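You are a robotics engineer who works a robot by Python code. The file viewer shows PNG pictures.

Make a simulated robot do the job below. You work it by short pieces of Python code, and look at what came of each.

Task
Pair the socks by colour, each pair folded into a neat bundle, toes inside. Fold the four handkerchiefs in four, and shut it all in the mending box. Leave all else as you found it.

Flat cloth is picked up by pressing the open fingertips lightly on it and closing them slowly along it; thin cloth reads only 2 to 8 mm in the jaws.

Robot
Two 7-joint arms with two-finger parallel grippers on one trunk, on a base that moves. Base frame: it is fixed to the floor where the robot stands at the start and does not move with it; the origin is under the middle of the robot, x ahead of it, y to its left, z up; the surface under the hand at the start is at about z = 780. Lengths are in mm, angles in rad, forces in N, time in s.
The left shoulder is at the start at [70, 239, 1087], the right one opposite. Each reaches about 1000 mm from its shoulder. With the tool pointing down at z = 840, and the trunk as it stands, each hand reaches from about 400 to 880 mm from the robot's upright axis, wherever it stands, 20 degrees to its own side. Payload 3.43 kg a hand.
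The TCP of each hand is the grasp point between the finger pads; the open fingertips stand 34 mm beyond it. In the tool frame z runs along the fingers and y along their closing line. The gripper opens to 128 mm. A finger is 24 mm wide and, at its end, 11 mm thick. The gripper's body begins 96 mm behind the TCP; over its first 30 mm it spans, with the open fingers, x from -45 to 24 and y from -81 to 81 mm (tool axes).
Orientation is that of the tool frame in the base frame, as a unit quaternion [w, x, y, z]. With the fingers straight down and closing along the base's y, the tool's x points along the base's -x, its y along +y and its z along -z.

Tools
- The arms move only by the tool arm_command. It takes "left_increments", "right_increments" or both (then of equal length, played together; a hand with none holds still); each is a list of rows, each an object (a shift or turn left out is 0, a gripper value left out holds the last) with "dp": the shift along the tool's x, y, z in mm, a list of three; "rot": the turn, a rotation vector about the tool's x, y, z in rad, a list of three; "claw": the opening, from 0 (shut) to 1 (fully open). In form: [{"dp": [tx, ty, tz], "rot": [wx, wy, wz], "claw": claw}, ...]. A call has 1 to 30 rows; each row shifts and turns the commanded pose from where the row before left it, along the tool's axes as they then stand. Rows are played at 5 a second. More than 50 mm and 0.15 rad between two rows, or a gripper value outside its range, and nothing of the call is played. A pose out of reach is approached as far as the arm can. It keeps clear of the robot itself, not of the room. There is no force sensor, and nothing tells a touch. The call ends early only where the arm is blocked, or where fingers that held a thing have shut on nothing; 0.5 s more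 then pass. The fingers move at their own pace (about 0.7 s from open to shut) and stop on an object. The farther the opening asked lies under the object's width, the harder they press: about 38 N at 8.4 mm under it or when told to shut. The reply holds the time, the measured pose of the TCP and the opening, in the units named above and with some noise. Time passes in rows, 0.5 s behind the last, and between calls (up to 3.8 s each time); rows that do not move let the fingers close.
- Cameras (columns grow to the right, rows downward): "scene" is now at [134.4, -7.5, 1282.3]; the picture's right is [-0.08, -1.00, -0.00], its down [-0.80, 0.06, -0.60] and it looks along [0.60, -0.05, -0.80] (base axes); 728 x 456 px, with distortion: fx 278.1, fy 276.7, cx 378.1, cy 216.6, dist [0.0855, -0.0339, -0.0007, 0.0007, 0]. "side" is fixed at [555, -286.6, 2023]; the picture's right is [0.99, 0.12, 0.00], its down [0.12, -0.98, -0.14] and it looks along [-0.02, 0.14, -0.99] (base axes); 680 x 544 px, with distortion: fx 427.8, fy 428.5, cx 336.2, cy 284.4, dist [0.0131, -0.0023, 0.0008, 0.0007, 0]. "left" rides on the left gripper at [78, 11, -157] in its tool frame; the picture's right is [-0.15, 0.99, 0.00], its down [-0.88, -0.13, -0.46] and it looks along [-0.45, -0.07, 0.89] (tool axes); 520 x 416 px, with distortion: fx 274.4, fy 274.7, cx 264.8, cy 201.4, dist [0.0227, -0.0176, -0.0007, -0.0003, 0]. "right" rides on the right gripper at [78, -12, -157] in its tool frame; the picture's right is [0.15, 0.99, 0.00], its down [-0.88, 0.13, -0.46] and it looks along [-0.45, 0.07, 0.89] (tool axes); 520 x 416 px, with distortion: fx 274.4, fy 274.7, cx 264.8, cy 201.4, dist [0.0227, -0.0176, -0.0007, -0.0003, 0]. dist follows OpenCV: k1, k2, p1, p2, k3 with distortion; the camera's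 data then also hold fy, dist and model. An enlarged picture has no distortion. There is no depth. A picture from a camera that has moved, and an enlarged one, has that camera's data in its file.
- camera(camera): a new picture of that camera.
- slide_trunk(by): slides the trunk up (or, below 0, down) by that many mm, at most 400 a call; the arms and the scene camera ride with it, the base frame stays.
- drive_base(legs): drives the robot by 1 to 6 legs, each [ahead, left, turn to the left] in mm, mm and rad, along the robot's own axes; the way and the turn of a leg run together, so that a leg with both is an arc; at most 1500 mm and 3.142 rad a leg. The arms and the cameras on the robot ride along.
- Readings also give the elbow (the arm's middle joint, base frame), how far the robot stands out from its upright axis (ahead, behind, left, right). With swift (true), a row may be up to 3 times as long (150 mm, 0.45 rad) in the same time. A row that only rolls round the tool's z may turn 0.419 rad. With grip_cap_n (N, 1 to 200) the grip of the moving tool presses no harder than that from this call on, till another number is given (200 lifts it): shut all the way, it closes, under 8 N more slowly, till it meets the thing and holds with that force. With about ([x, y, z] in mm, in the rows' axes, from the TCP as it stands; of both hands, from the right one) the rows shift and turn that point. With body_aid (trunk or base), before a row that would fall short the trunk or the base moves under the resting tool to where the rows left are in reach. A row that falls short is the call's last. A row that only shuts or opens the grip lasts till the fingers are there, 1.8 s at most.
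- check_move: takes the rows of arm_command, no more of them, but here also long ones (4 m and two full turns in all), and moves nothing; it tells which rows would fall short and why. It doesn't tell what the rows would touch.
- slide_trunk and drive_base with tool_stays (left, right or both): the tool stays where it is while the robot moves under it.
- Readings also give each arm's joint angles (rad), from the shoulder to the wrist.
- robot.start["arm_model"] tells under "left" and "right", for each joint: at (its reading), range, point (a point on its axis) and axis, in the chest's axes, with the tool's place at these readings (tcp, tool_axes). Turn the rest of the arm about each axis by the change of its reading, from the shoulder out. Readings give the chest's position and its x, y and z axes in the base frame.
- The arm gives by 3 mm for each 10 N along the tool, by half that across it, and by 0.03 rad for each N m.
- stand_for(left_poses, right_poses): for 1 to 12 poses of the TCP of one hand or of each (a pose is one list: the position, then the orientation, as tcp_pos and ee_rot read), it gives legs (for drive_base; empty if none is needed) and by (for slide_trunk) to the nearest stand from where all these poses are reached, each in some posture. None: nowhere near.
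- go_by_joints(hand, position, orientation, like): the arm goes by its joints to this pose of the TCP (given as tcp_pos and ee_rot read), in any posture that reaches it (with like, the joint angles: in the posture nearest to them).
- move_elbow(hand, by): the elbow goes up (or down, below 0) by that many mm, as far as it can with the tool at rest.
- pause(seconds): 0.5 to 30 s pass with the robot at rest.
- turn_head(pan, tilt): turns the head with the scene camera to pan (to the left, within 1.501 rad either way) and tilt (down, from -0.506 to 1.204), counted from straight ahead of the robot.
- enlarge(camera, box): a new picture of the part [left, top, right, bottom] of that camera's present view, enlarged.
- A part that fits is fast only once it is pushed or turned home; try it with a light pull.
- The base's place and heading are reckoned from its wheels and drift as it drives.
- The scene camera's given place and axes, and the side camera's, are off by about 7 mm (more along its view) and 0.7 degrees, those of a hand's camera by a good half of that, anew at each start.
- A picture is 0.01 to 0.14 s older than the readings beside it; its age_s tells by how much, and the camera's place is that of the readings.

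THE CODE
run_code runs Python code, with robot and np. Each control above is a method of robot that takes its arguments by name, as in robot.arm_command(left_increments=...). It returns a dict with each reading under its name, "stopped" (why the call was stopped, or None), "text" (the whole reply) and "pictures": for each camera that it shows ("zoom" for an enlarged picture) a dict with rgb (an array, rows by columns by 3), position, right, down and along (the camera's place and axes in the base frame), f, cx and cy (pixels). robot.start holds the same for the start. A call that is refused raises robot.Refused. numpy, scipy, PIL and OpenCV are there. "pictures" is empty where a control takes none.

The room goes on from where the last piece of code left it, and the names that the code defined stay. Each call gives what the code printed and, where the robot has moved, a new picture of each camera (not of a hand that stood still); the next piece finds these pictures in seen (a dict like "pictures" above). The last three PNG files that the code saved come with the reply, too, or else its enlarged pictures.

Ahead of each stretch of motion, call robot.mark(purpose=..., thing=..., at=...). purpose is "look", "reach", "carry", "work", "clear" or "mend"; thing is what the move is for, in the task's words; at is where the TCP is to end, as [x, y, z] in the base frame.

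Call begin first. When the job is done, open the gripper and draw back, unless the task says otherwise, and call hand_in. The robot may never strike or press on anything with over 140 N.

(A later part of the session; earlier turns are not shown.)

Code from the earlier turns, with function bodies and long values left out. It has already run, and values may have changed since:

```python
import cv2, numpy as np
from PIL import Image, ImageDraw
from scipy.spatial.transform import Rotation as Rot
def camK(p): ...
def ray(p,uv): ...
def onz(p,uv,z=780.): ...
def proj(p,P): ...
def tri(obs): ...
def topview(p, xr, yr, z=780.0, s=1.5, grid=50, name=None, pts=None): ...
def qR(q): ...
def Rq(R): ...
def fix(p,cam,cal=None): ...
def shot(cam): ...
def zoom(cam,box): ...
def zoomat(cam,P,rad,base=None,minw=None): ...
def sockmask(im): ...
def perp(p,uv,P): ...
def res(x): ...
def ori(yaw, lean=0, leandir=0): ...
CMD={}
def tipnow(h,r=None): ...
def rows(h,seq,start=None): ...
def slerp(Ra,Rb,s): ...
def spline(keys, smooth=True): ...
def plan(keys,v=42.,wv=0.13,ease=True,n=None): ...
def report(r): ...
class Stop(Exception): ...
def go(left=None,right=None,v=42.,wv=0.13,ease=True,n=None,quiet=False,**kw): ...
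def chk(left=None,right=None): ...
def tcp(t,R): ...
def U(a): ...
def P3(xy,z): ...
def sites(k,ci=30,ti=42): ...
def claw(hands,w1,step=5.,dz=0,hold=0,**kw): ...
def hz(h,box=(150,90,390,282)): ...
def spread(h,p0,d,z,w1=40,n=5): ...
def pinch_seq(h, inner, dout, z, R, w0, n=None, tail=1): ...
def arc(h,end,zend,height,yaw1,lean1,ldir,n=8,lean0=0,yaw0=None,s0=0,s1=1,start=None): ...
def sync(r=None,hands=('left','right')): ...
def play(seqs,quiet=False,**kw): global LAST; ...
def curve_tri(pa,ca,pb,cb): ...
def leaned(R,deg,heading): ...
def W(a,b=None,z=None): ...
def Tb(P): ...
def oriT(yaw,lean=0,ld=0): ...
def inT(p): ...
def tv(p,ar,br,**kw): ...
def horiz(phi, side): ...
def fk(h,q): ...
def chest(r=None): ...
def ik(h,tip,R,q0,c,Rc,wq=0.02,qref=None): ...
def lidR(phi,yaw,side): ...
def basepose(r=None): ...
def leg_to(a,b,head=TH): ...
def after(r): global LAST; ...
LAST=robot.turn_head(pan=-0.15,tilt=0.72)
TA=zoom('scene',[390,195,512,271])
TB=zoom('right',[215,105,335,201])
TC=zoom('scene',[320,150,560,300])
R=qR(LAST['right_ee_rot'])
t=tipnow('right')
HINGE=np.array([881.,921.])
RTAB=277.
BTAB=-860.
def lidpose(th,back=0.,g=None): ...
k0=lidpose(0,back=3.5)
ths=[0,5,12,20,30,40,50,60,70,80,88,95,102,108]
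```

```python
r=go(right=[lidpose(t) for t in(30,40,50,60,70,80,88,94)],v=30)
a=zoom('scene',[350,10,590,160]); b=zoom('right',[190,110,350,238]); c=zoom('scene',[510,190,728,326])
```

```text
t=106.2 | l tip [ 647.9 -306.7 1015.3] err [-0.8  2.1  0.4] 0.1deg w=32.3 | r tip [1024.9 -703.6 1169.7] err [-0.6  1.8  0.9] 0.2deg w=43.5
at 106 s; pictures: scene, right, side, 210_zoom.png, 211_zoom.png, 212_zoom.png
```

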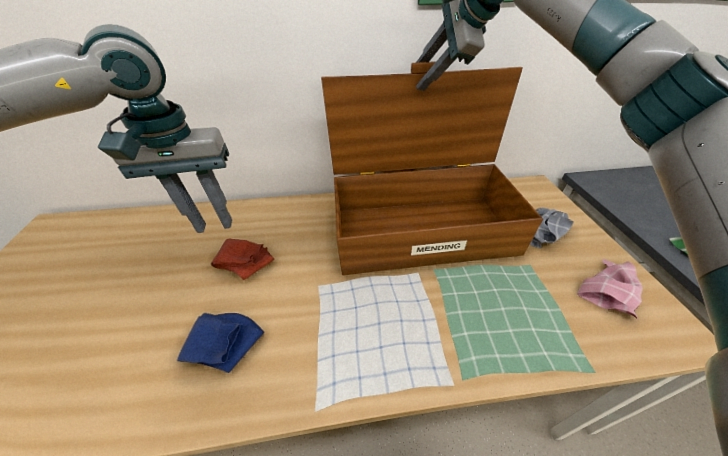

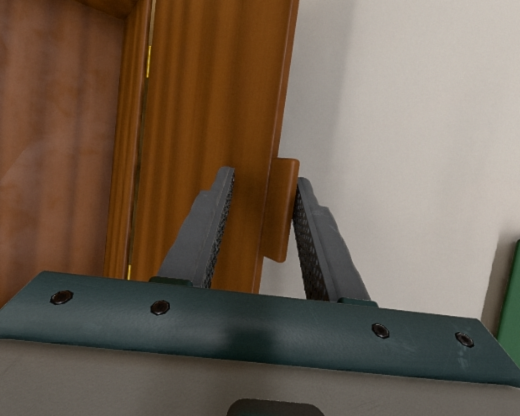

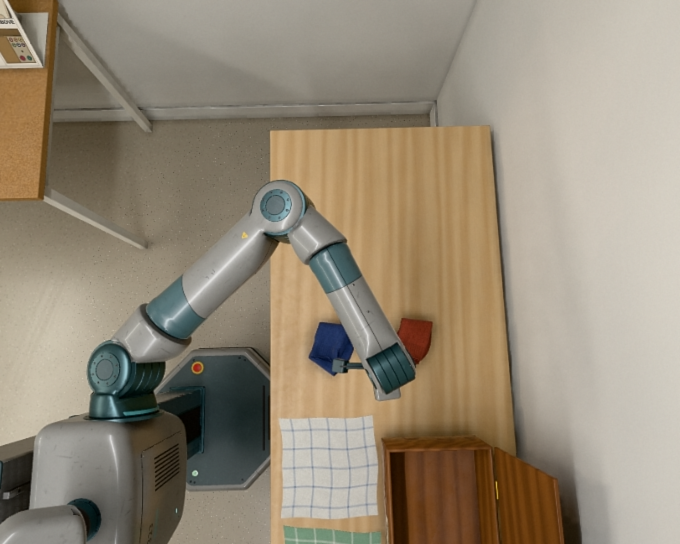

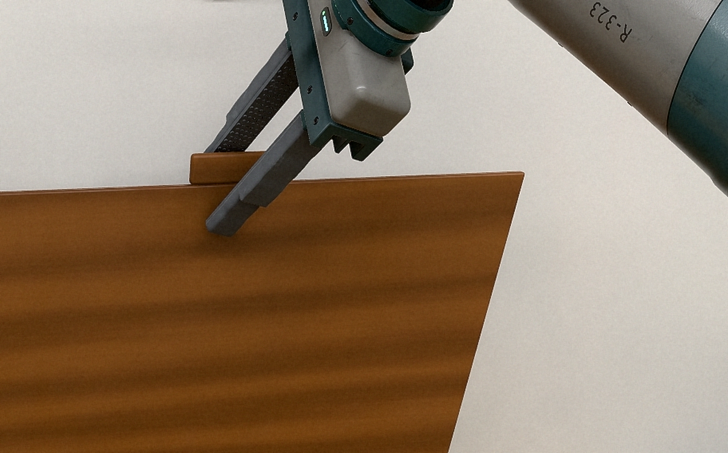

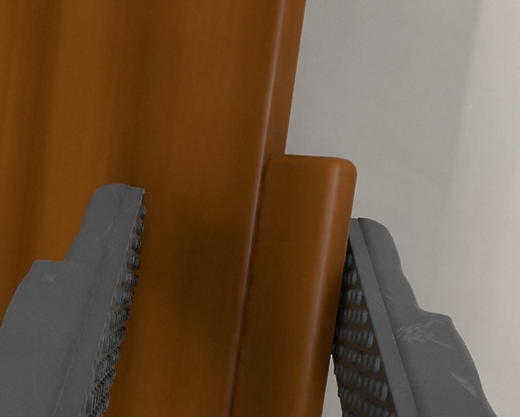

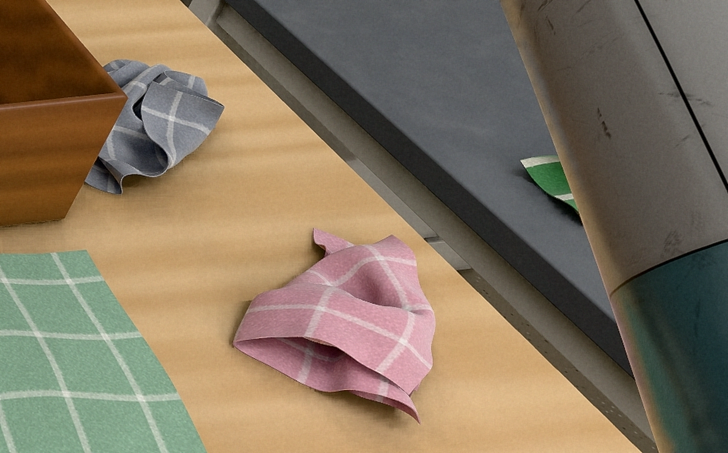

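```python
def lidpose2(th,extra=16):
    t,R,g=lidpose(th); return lidpose(th,back=extra,g=g+extra)
def lid_angle():
    s=shot('scene'); return s
r=go(right=[lidpose2(96.5,8),lidpose2(99)],v=10)
b=zoom('right',[180,110,340,238]); a=zoom('side',[470,430,610,542])
```

```text
t=107.8 | l tip [ 647.9 -306.8 1015.3] err [-0.8  2.   0.4] 0.1deg w=32.3 | r tip [1038.7 -702.2 1162.2] err [-1.3  1.1  1.2] 0.1deg w=61.9
at 108 s; pictures: scene, right, side, 215_zoom.png, 216_zoom.png
```

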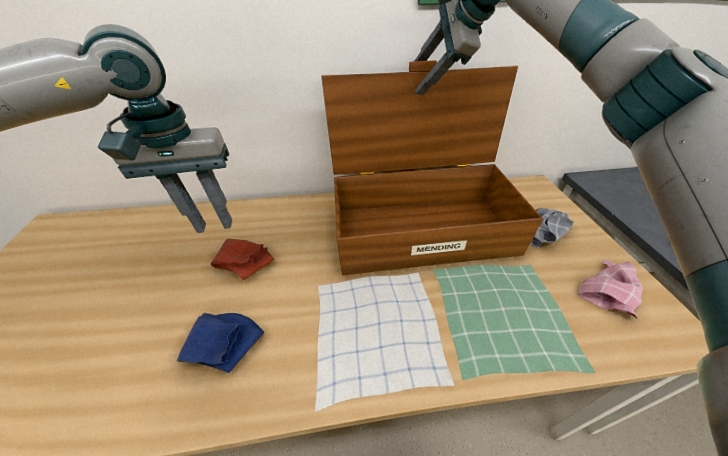

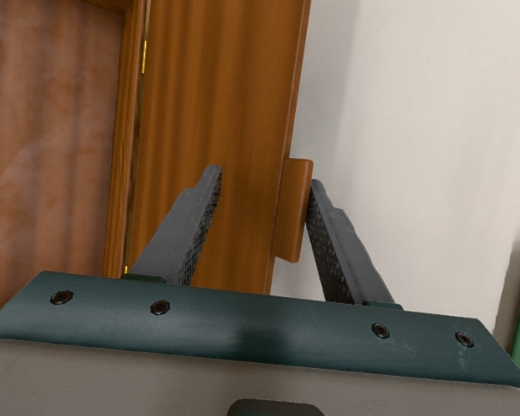

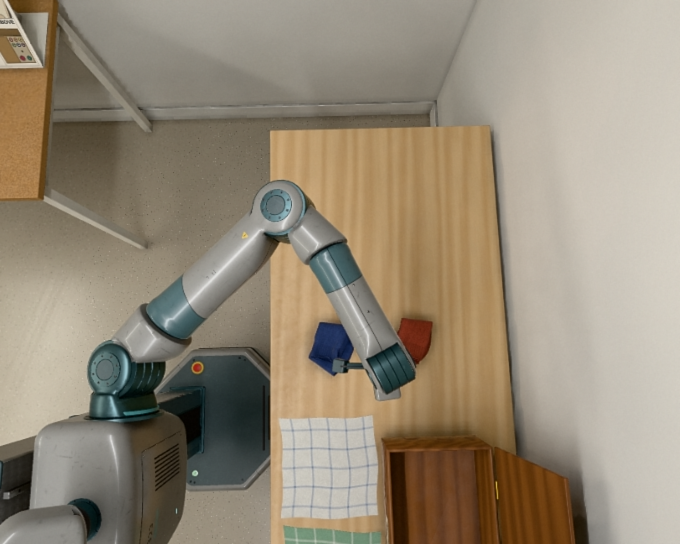

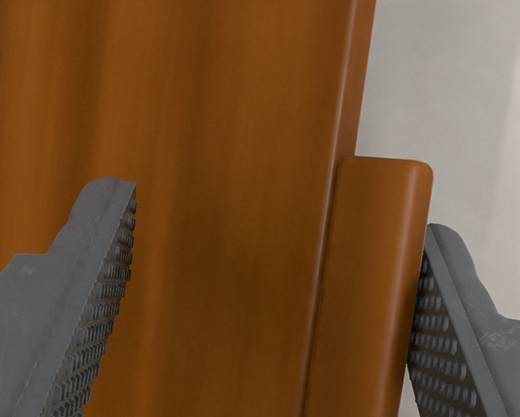

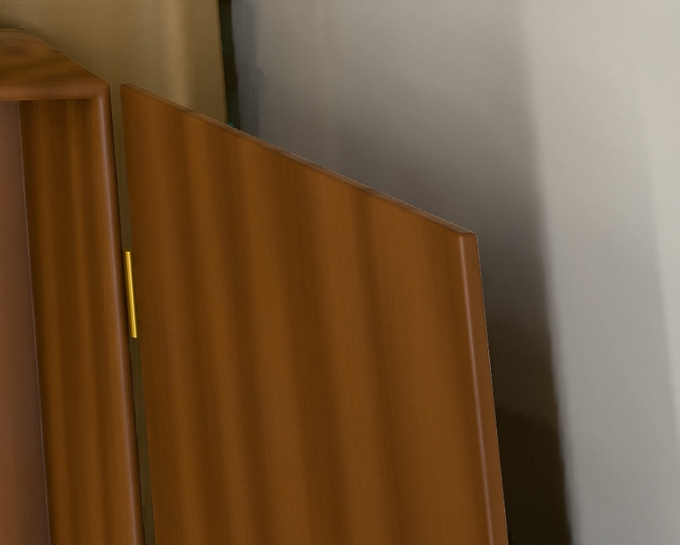

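```python
r=go(right=[lidpose2(104)],v=9)
b=zoom('right',[180,110,340,238]); a=zoom('side',[470,430,610,542])
print(Tb(tipnow('right')))
```

```text
t=109.1 | l tip [ 647.9 -306.7 1015.3] err [-0.8  2.1  0.4] 0.1deg w=32.3 | r tip [1059.2 -699.2 1157.9] err [-0.8  1.1  1.5] 0.1deg w=61.7 
[ 946.3 -845.8 1157.9]
at 109 s; pictures: scene, right, side, 219_zoom.png, 220_zoom.png
```

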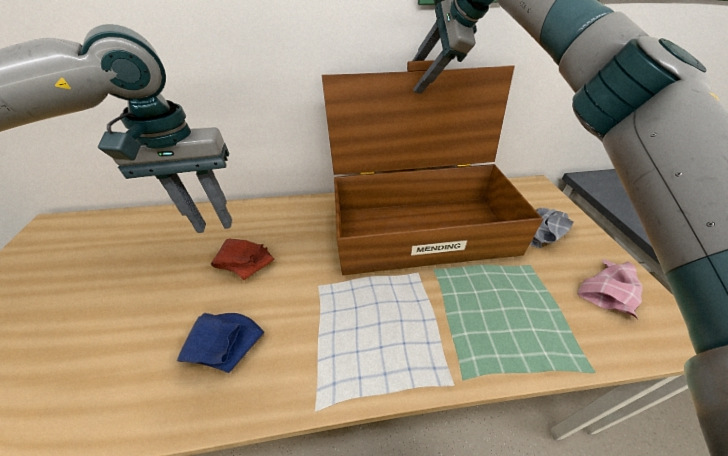

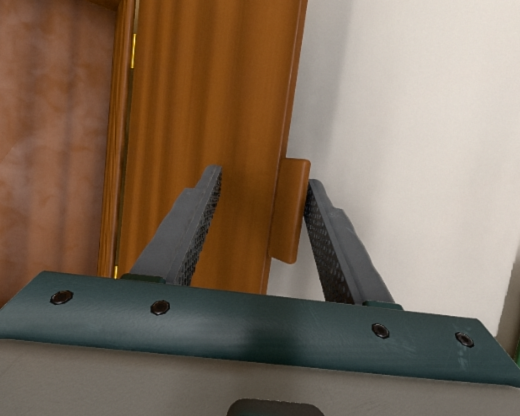

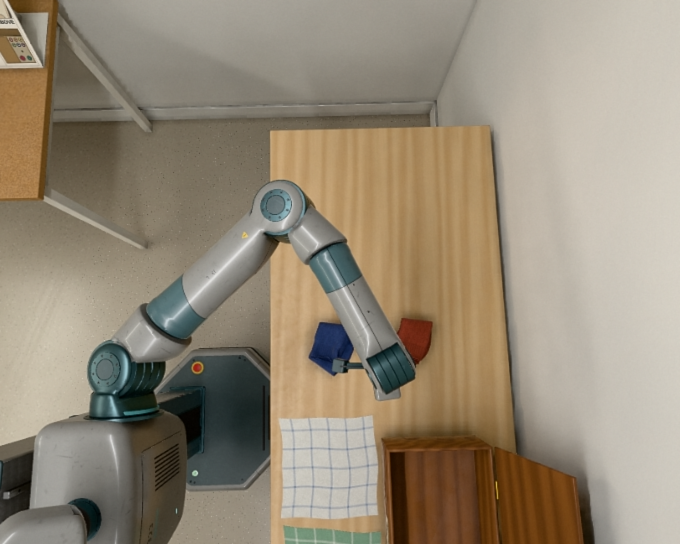

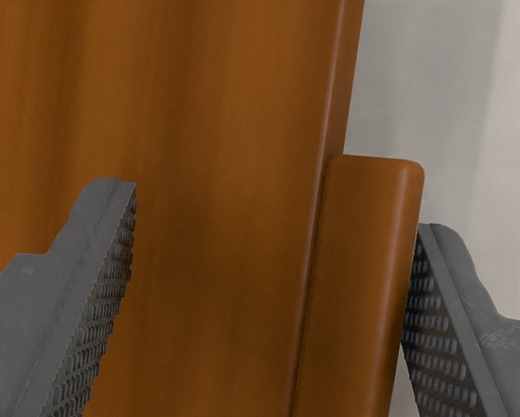

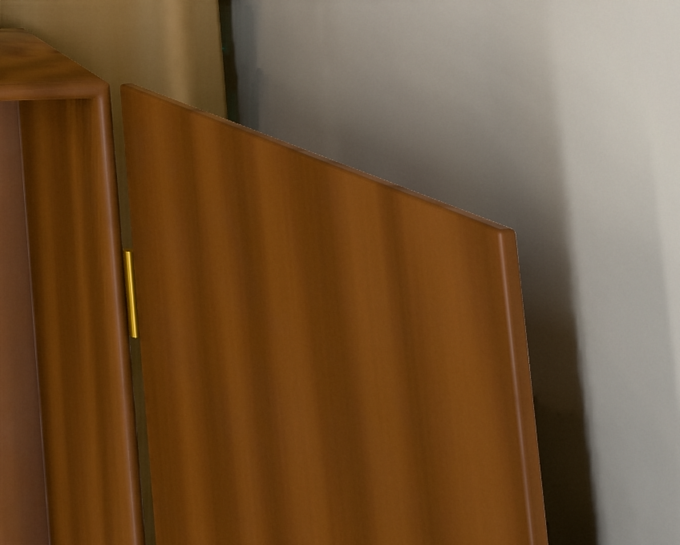

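```python
t0,Rl,g=CMD['right']; LIDOPEN=(t0.copy(),Rl.copy(),g)
robot.mark(purpose="clear", thing="the mending box's lid", at=tcp(t0+[0,0,80],Rl))
up=Rl[:,1]*np.sign(Rl[2,1]); 
r=go(right=[(t0+up*5-Rl[:,2]*6,Rl,g)],v=9)
b=zoom('right',[180,110,340,238]); a=zoom('side',[470,430,610,542])
```

```text
t=109.7 | l tip [ 647.7 -306.5 1015.4] err [-1.   2.3  0.5] 0.1deg w=32.3 | r tip [1060.5 -701.  1165.5] err [-1.   1.2  1.6] 0.1deg w=61.7
at 110 s; pictures: scene, right, side, 223_zoom.png, 224_zoom.png
```

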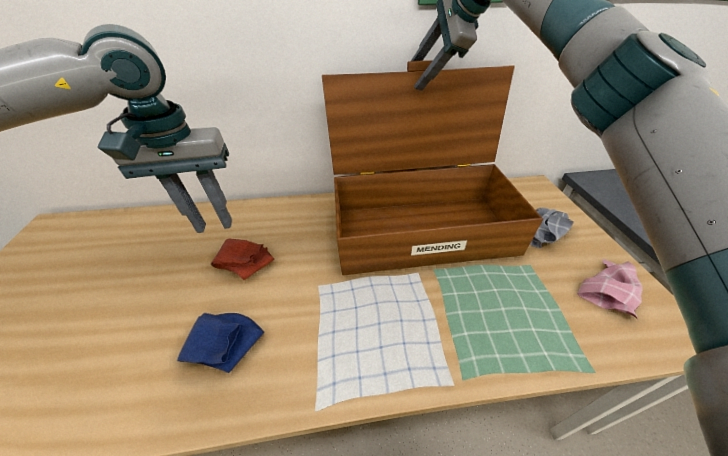

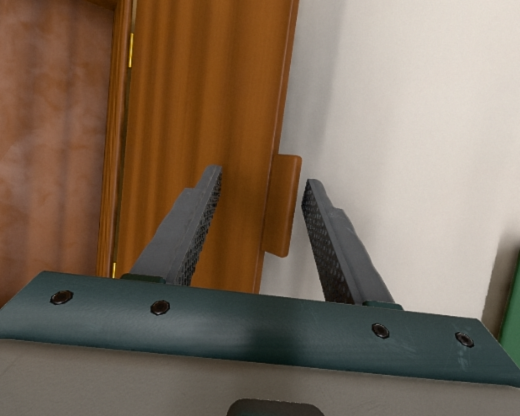

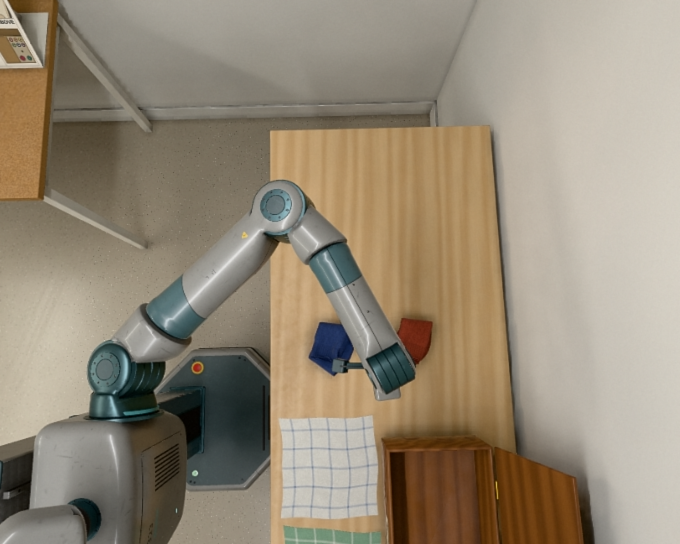

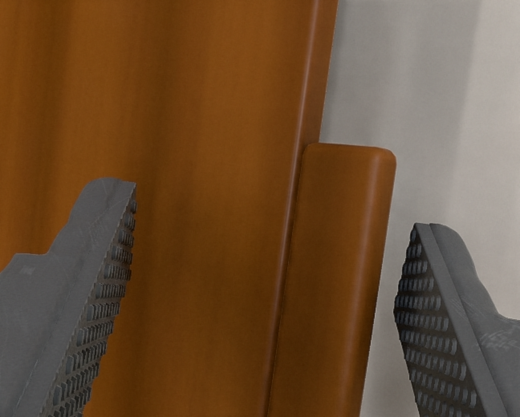

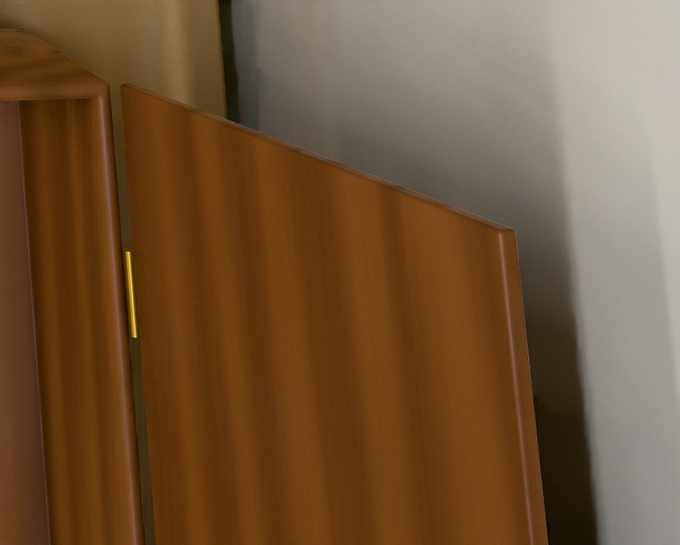

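```python
t0,Rl,g=CMD['right']
kr=[(t0-Rl[:,2]*55,Rl,g),(W(760,-930,1170),slerp(Rl,oriT(-15),.35),55),(W(560,-1000,1040),oriT(-15),48)]
chk(right=kr)
r=go(right=kr)
print(LAST['right_joint angles'])
lc=shot('left'); sc=zoom('scene',[150,220,390,380])
tv(lc,(400,800),(-520,-250),z=798,s=2.2,grid=20,name='a.png'); tv(sc,(400,800),(-520,-250),z=798,s=2.2,grid=20,name='b.png')
BX=zoom('scene',[315,145,555,295]); Image.fromarray(BX['rgb']).save('c.png')
```

```text
every row is in reach
t=113.8 | l tip [ 648.  -307.4 1015.4] err [-0.7  1.4  0.5] 0.1deg w=32.3 | r tip [ 698.7 -907.3 1041.8] err [-0.7  0.7  1.8] 0.2deg w=48.9 
[1.686, 1.065, -1.337, 1.929, -1.4, 1.861, -1.983]
at 114 s; pictures: scene, right, side, a.png, b.png, c.png
```

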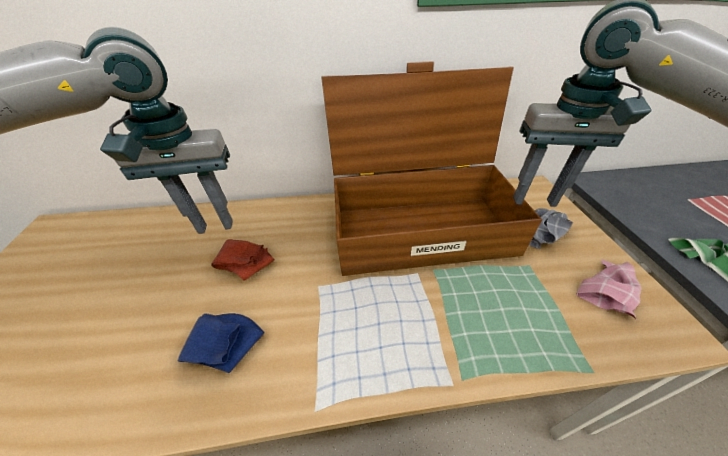

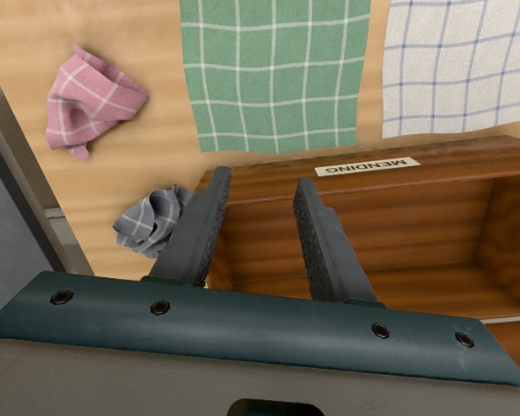

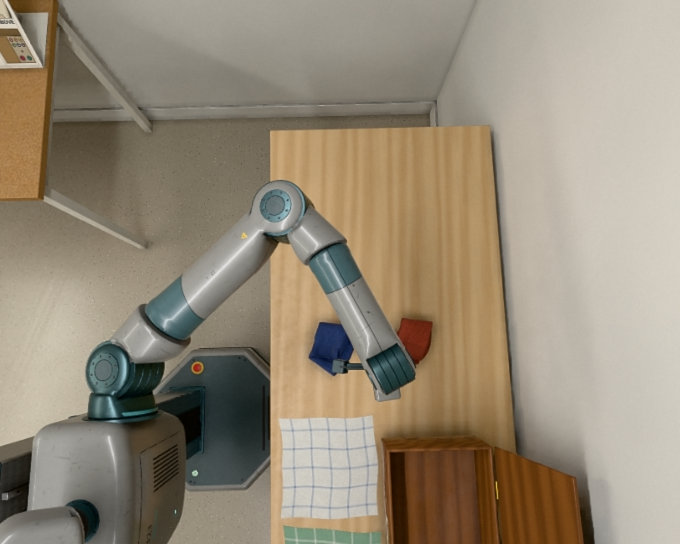

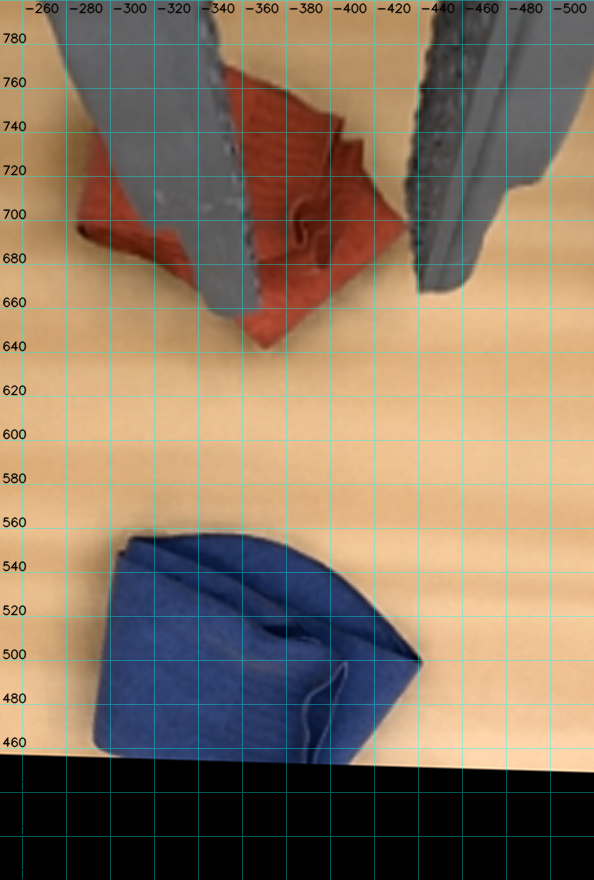

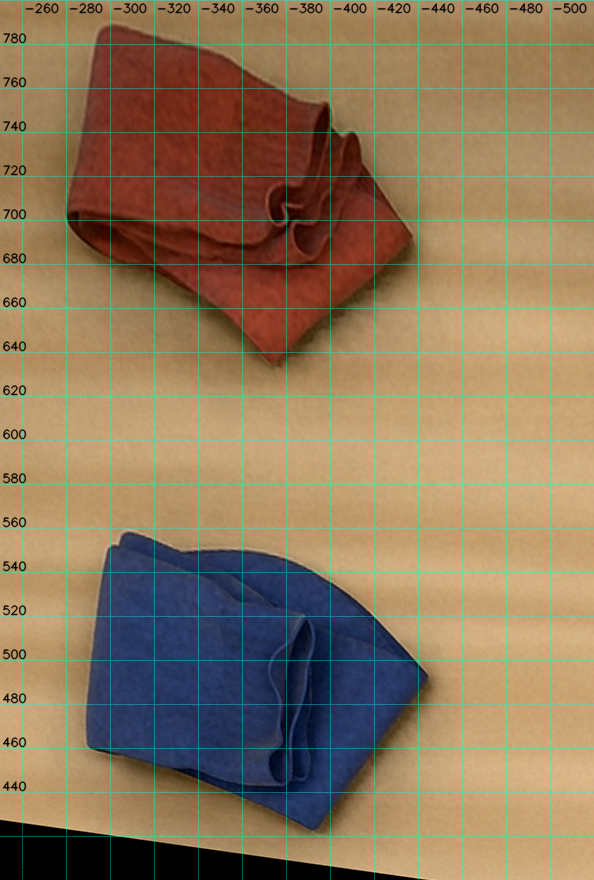

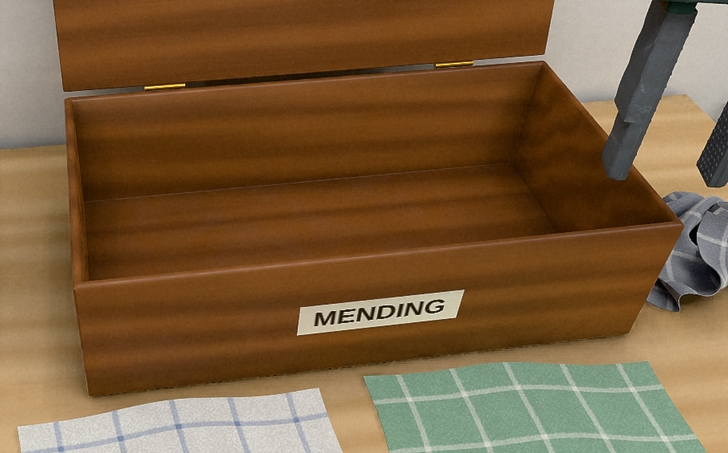

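```python
for nm,uv in [('outer BL',(66,98)),('outer BR',(546,61)),('outer FL',(74,287)),('outer FR',(683,224)),('inner FL',(83,282)),('inner BL',(73,101))]: print(nm,Tb(onz(BX,uv,921)))
for z in(784,788,792): print(z,Tb(onz(BX,[(86,201),(517,163)],z)))
def tvpt(p,a,b,z): return proj(p,W(a,b,z))
for nm,l,s in [('blue cuff far',(498,-407),(520,-388)),('blue F1 far',(500,-441),(493,-444)),('blue F2 near',(462,-293),(462,-290)),('blue F2 far',(549,-304),(551,-300)),('red F1 far',(697,-434),(692,-437)),('red F1 near',(642,-371),(635,-374)),('red cuff far',(746,-406),(753,-399)),('red F2 near',(696,-285),(701,-281))]:
    X,e=tri([(lc,tvpt(lc,*l,798)),(sc,tvpt(sc,*s,798))]); print(nm,Tb(X),e)
a=zoom('scene',[165,295,285,385]); b=zoom('left',[215,0,375,128]); c=zoom('side',[295,305,370,385])
```

```text
outer BL [ 878.6 -611.4  921. ]
outer BR [  879.3 -1105.8   921. ]
outer FL [ 623.3 -611.2  921. ]
outer FR [  625.7 -1104.7   921. ]
inner FL [ 627.5 -618.1  921. ]
inner BL [ 872.5 -618.   921. ]
784 [[  883.   -619.2   784. ]
 [  882.2 -1111.9   784. ]]
788 [[  878.3  -619.3   788. ]
 [  877.4 -1108.8   788. ]]
792 [[  873.6  -619.5   792. ]
 [  872.7 -1105.7   792. ]]
blue cuff far [ 499.  -405.1  835. ] [1.3, 1.3]
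blue F1 far [ 499.  -441.3  788. ] [0.9, 0.9]
blue F2 near [ 461.6 -292.3  799.7] [1.3, 1.3]
blue F2 far [ 548.  -304.3  803.5] [1.2, 1.2]
red F1 far [ 700.3 -434.3  789.3] [0.7, 0.7]
red F1 near [ 644.9 -369.5  786.5] [1.1, 1.1]
red cuff far [ 736.9 -405.7  814.3] [0.1, 0.1]
red F2 near [ 690.9 -288.1  809.4] [0.1, 0.1]
at 114 s; pictures: 232_zoom.png, 233_zoom.png, 234_zoom.png
```

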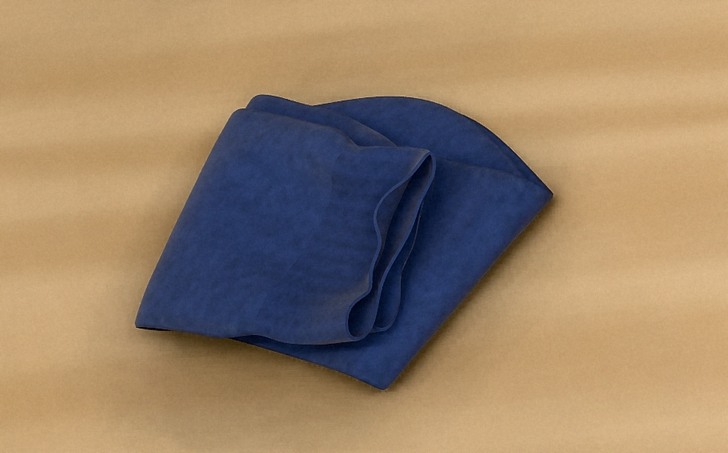

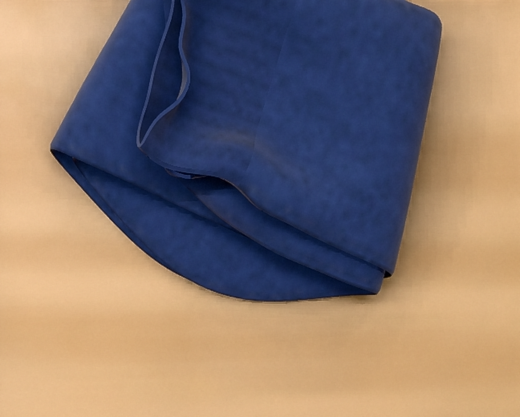

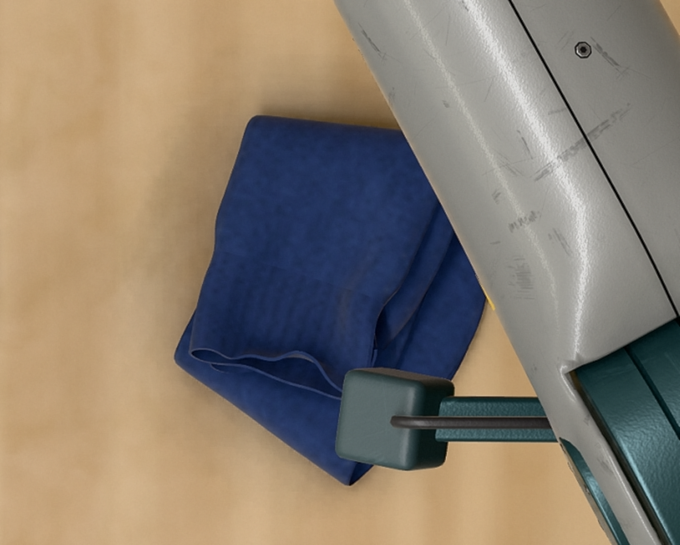

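```python
def report(r):
    s='t=%.1f'%r['clock']
    for h in('left','right'):
        t=tipnow(h,r); e=np.degrees(np.linalg.norm(Rot.from_matrix(CMD[h][1].T@qR(r[h+'_ee_rot'])).as_rotvec()))
        s+=' | %s T%s err %s %.1fdeg w=%.1f'%(h[0],Tb(t),Tb(t-CMD[h][0]),e,r[h+'_grip_width'])
    print(s, '' if not r['stopped'] else 'STOPPED '+str(r['stopped']))
def scoop_pose(I,zi,head,yaw,w,z0=779.5,lmax=30):
    # table coords; head: direction from the outer to the inner finger
    lam=min(np.degrees(np.arcsin(np.clip((zi-z0)/(w+10),0,1))),lmax); l=np.radians(lam); d=U(head)
    c=np.array([I[0],I[1],zi])-(w/2)*np.array([d[0]*np.cos(l),d[1]*np.cos(l),np.sin(l)])
    return (W(c),oriT(yaw,lam,head),w)
I=(479.3,-378.8)
ks=[scoop_pose(I,792.5,65,-25,w,lmax=26) for w in(48,42,36,30,25,20,15)]
k0=ks[0]
robot.mark(purpose="reach", thing="the blue bundle", at=tcp(k0[0],k0[1]))
pre=[(k0[0]+W(10,5,85),k0[1],48),(k0[0]+W(2,4,35),k0[1],48),(k0[0]+[0,0,12],k0[1],48)]
chk(left=pre+ks+[(W(470,-400,1060),ks[-1][1],0),(W(690,-680,1060),oriT(-6,20,84),0),(W(690,-680,920),oriT(-6,20,84),0),(W(685,-745,803),oriT(-6,20,84),0)])
r=go(left=pre)
a=zoom('scene',[165,295,285,385]); b=zoom('left',[160,70,400,262])
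```

```text
every row is in reach
t=115.9 | l T[ 468.3 -399.1  799.7] err [-1.1  0.9  0.6] 0.2deg w=46.3 | r T[ 559.4 -999.2 1041.8] err [-0.6  0.8  1.8] 0.2deg w=48.9
at 116 s; pictures: scene, left, side, 237_zoom.png, 238_zoom.png
```

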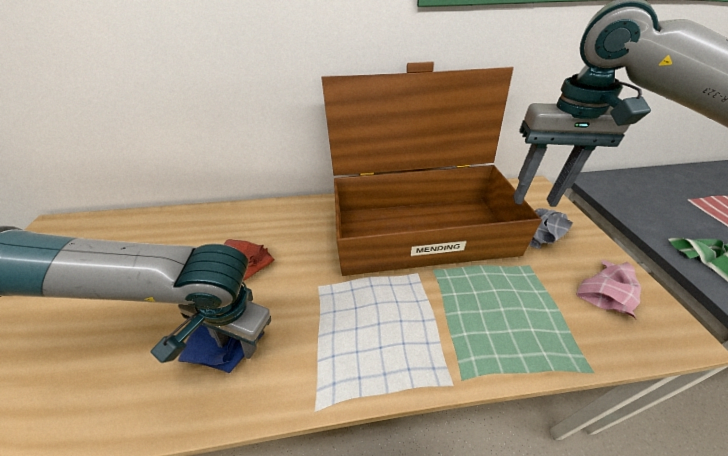

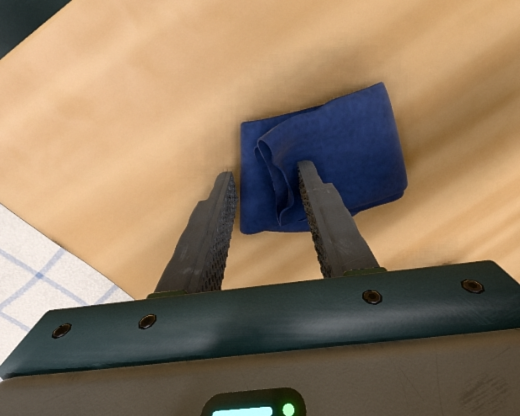

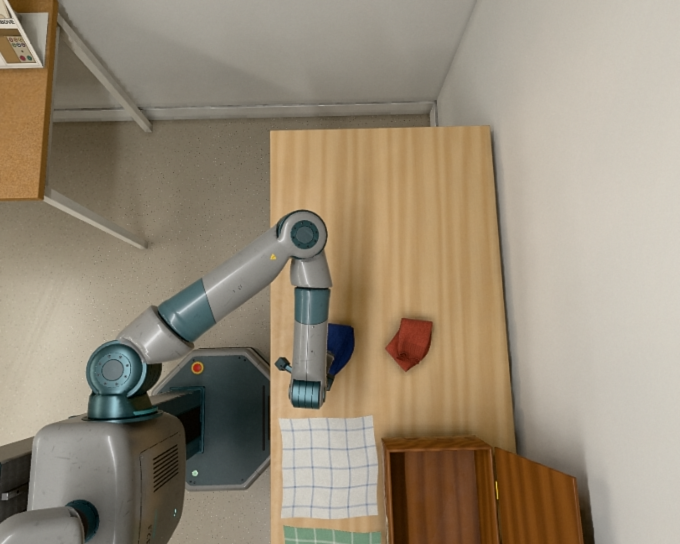

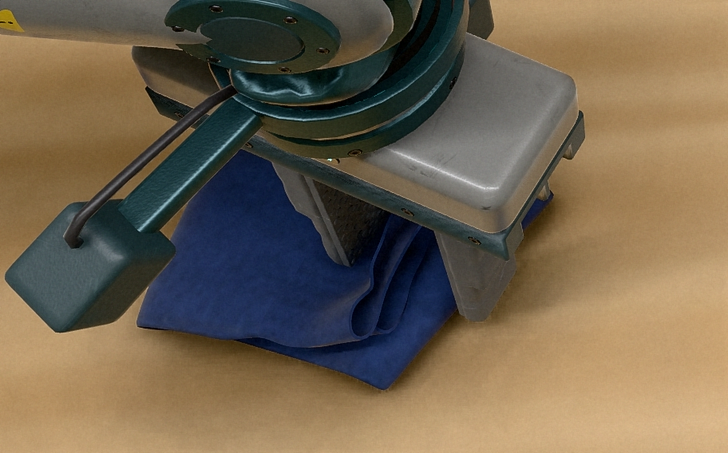

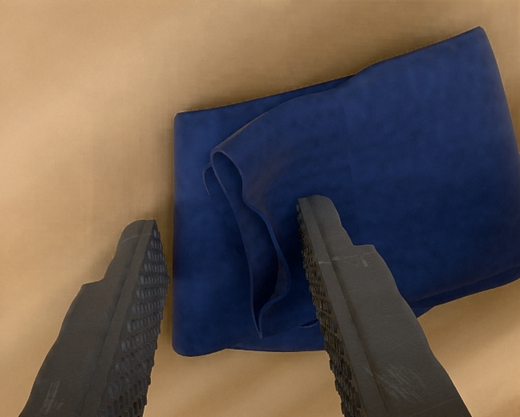

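```python
r=play({'left':[(k0[0]+[0,0,5],k0[1],48),k0,k0]})
r=play({'left':ks[1:]+[(ks[-1][0],ks[-1][1],8),(ks[-1][0],ks[-1][1],0)]})
a=zoom('scene',[165,295,285,385]); b=zoom('left',[160,70,400,262])
```

```text
t=116.9 | l T[ 468.6 -398.9  788.8] err [-0.8  1.1  1.7] 0.4deg w=46.5 | r T[ 559.3 -999.5 1041.9] err [-0.7  0.5  1.9] 0.2deg w=48.9 
t=119.2 | l T[ 476.2 -383.9  791.3] err [-0.2  1.   2. ] 0.1deg w=8.5 | r T[ 559.3 -999.5 1041.8] err [-0.7  0.5  1.8] 0.2deg w=48.9
at 119 s; pictures: scene, left, side, 242_zoom.png, 243_zoom.png
```

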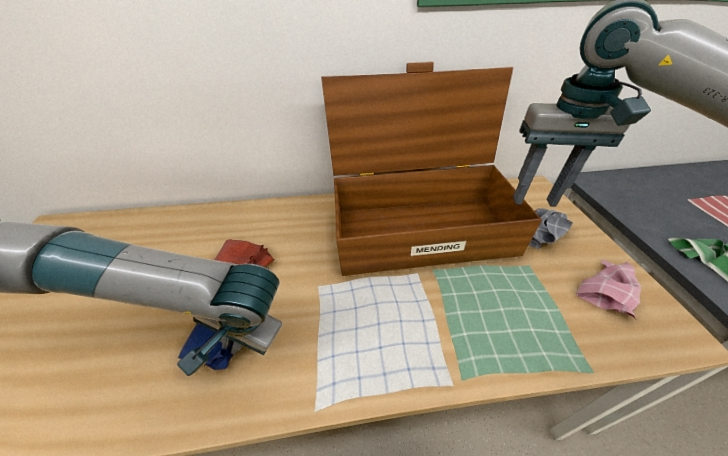

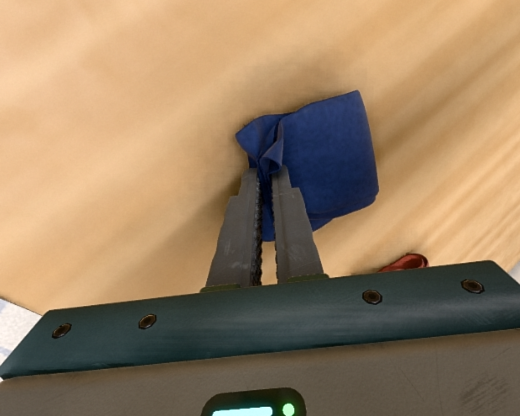

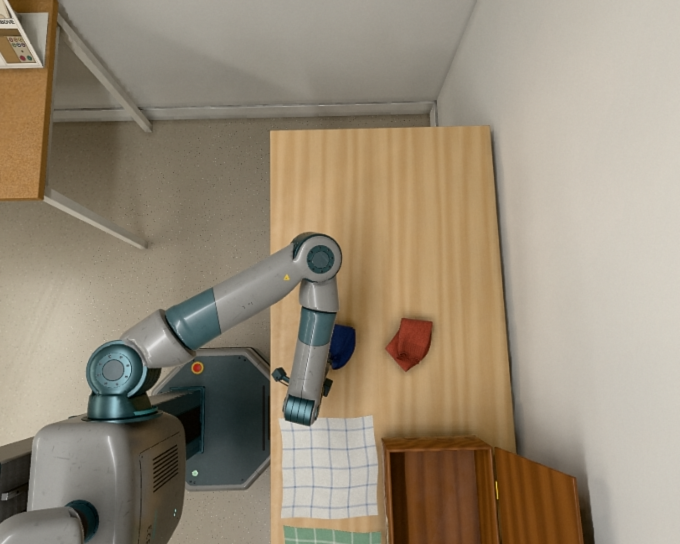

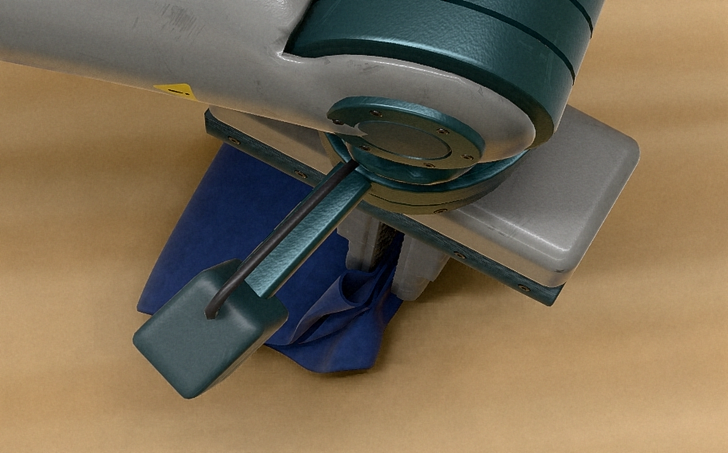

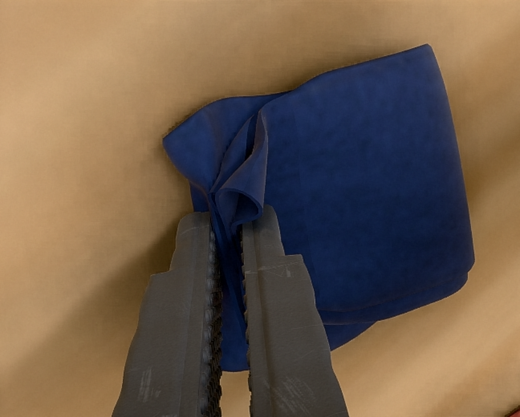

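```python
t0,Rg,_=CMD['left']; p=Tb(t0)
robot.mark(purpose="carry", thing="the blue bundle into the mending box", at=tcp(W(688,-740,806),oriT(-10,20,80)))
r=go(left=[(W(p+[3,8,35]),Rg,None),(W(p+[15,25,100]),Rg,None),(W(520,-420,990),oriT(-20,22,70),None)],v=30)
a=zoom('scene',[150,170,350,330]); b=zoom('left',[160,70,400,262])
```

```text
t=121.8 | l T[ 519.3 -418.6  990.6] err [-0.7  1.4  0.6] 0.1deg w=8.3 | r T[ 559.5 -999.3 1041.9] err [-0.5  0.7  1.9] 0.2deg w=48.9
at 122 s; pictures: scene, left, side, 246_zoom.png, 247_zoom.png
```

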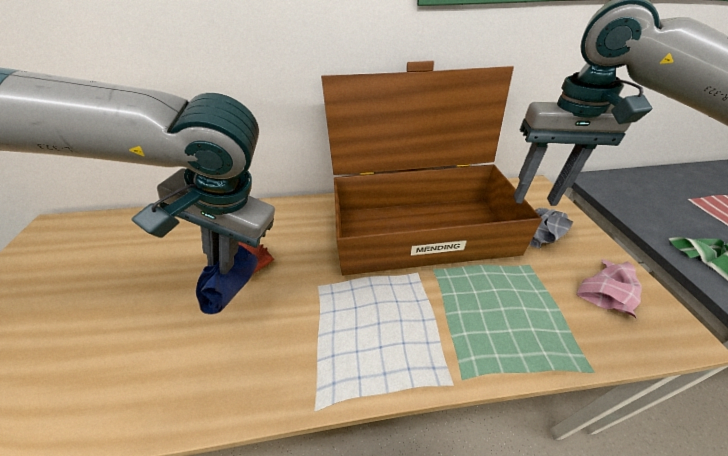

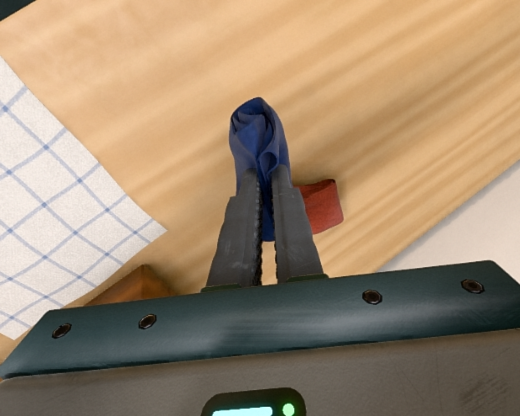

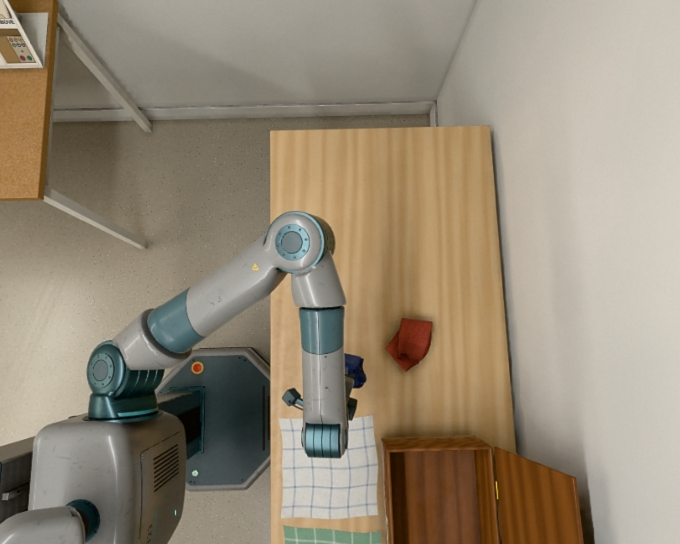

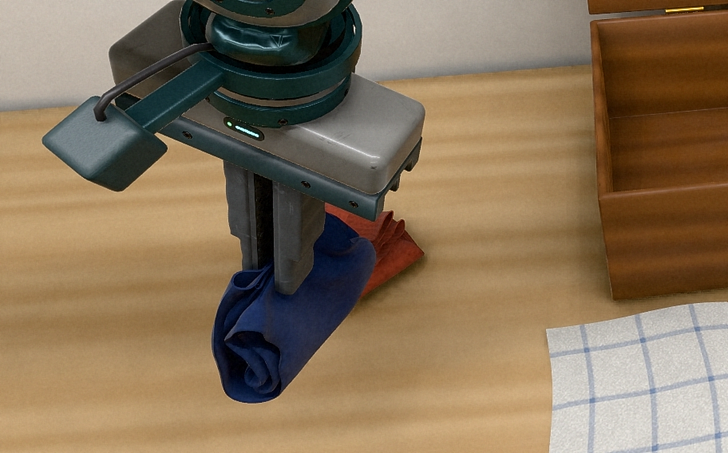

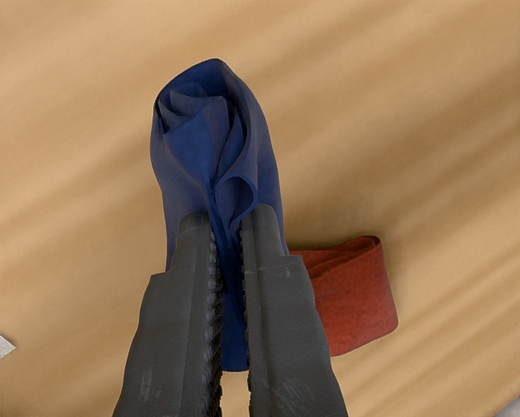

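```python
BODY=np.array([[x,y,z] for x in(-45,24) for y in np.linspace(-81,81,7) for z in(-130,-145,-160,-190)]+[[x,y,z] for x in(56,100) for y in(-35,35) for z in(-170,-215)]+[[55*np.cos(a),55*np.sin(a),z] for a in np.linspace(0,6.28,12) for z in(-200,-250,-290)],float)
def boxclear(seq,name=''):
    worst=1e9; wt=1e9
    for t,R,w in seq:
        w=w or 0; fing=np.array([[x,sg*(w/2+(11 if z>-40 else 20)),z] for x in(-12,12) for sg in(-1,1) for z in np.linspace(0,-130,8)])
        P=Tb(np.array(t)+np.vstack([BODY,fing])@R.T); a,b,z=P.T
        din=np.minimum.reduce([a-630,872-a,b+1099,-618-b]); dout=np.hypot(np.maximum.reduce([623-a,a-879,0*a]),np.maximum.reduce([-1106-b,b+611,0*a]))
        dh=np.maximum(np.maximum(din,dout),0); d=np.hypot(dh,np.maximum(z-921,0)); worst=min(worst,d.min())
        lid=(885+(z-921)*np.tan(np.radians(15))-a)*0.966; m=(z>915)&(z<1200)&(b<-605)&(b>-1112)
        if m.any(): worst=min(worst,lid[m].min())
        wt=min(wt,(z[:len(BODY)]-780).min())
    print(name,'clearance to box %.0f, body over table %.0f'%(worst,wt))
Rb=oriT(-6,18,84)
k1=[(W(590,-520,1065),oriT(-14,20,76),None),(W(680,-655,1060),Rb,None),(W(695,-668,985),Rb,None),(W(692,-660,900),Rb,None)]
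k2=[(W(690,-668,875),Rb,None),(W(686,-700,842),Rb,None),(W(683,-735,812),Rb,None),(W(683,-740,804),Rb,None)]
chk(left=k1+k2); boxclear(plan({'left':k1+k2})['left'])
r=go(left=k1,v=34)
a=zoom('side',[370,420,500,524]); b=zoom('left',[140,50,420,274])
```

```text
every row is in reach
 clearance to box 16, body over table 123
t=128.1 | l T[ 691.  -658.9  901.5] err [-1.   1.1  1.5] 0.3deg w=8.3 | r T[ 559.4 -999.7 1041.7] err [-0.6  0.3  1.7] 0.2deg w=48.9
at 128 s; pictures: scene, left, side, 251_zoom.png, 252_zoom.png
```

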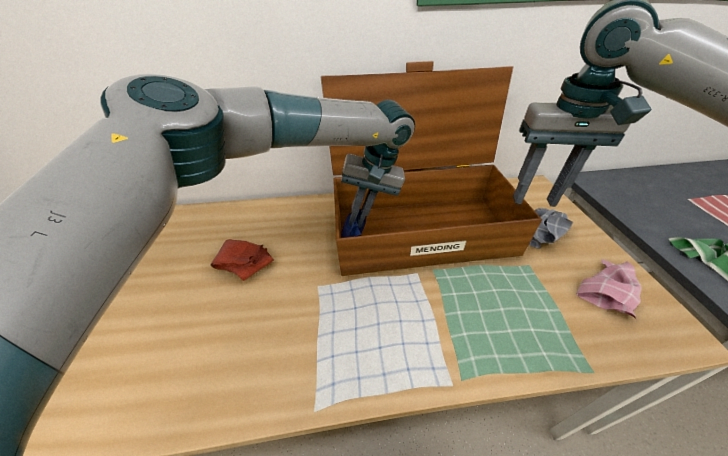

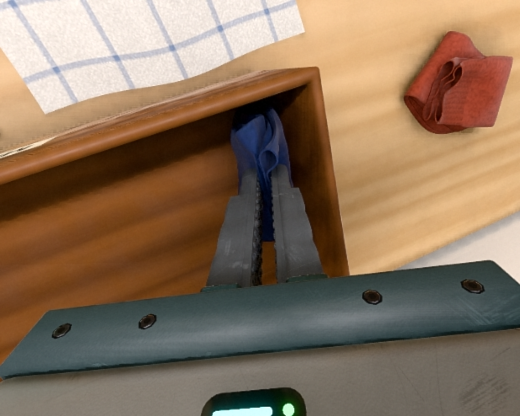

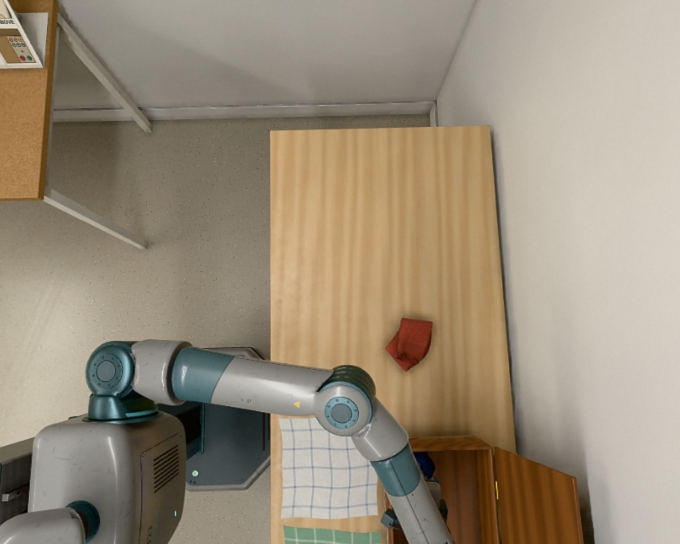

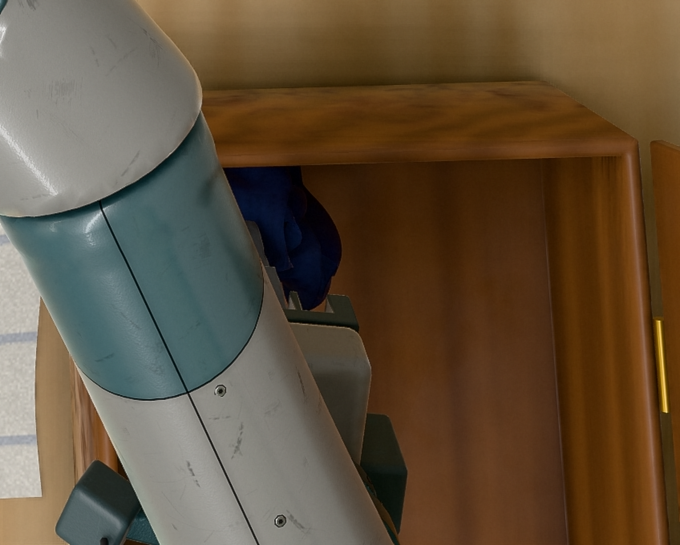

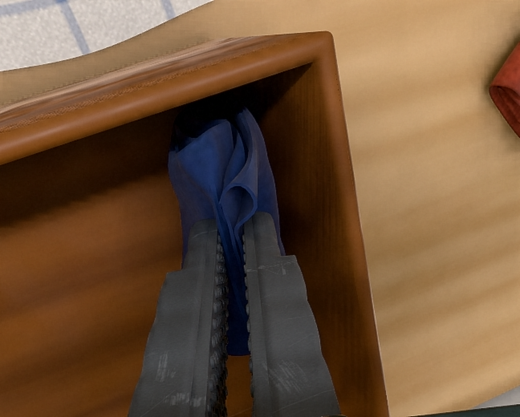

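```python
r=go(left=k2,v=20)
def bright(p,g=0.6):
    im=(255*(p['rgb']/255.)**g).astype(np.uint8); q=dict(p); q['rgb']=im; return q
b=zoom('left',[160,60,440,284]); Image.fromarray(bright(b)['rgb']).save('a.png')
```

```text
t=130.2 | l T[ 682. -739.  806.] err [-1.  1.  2.] 0.3deg w=8.3 | r T[ 559.3 -999.5 1041.8] err [-0.7  0.5  1.8] 0.2deg w=48.9
at 130 s; pictures: scene, left, side, a.png
```

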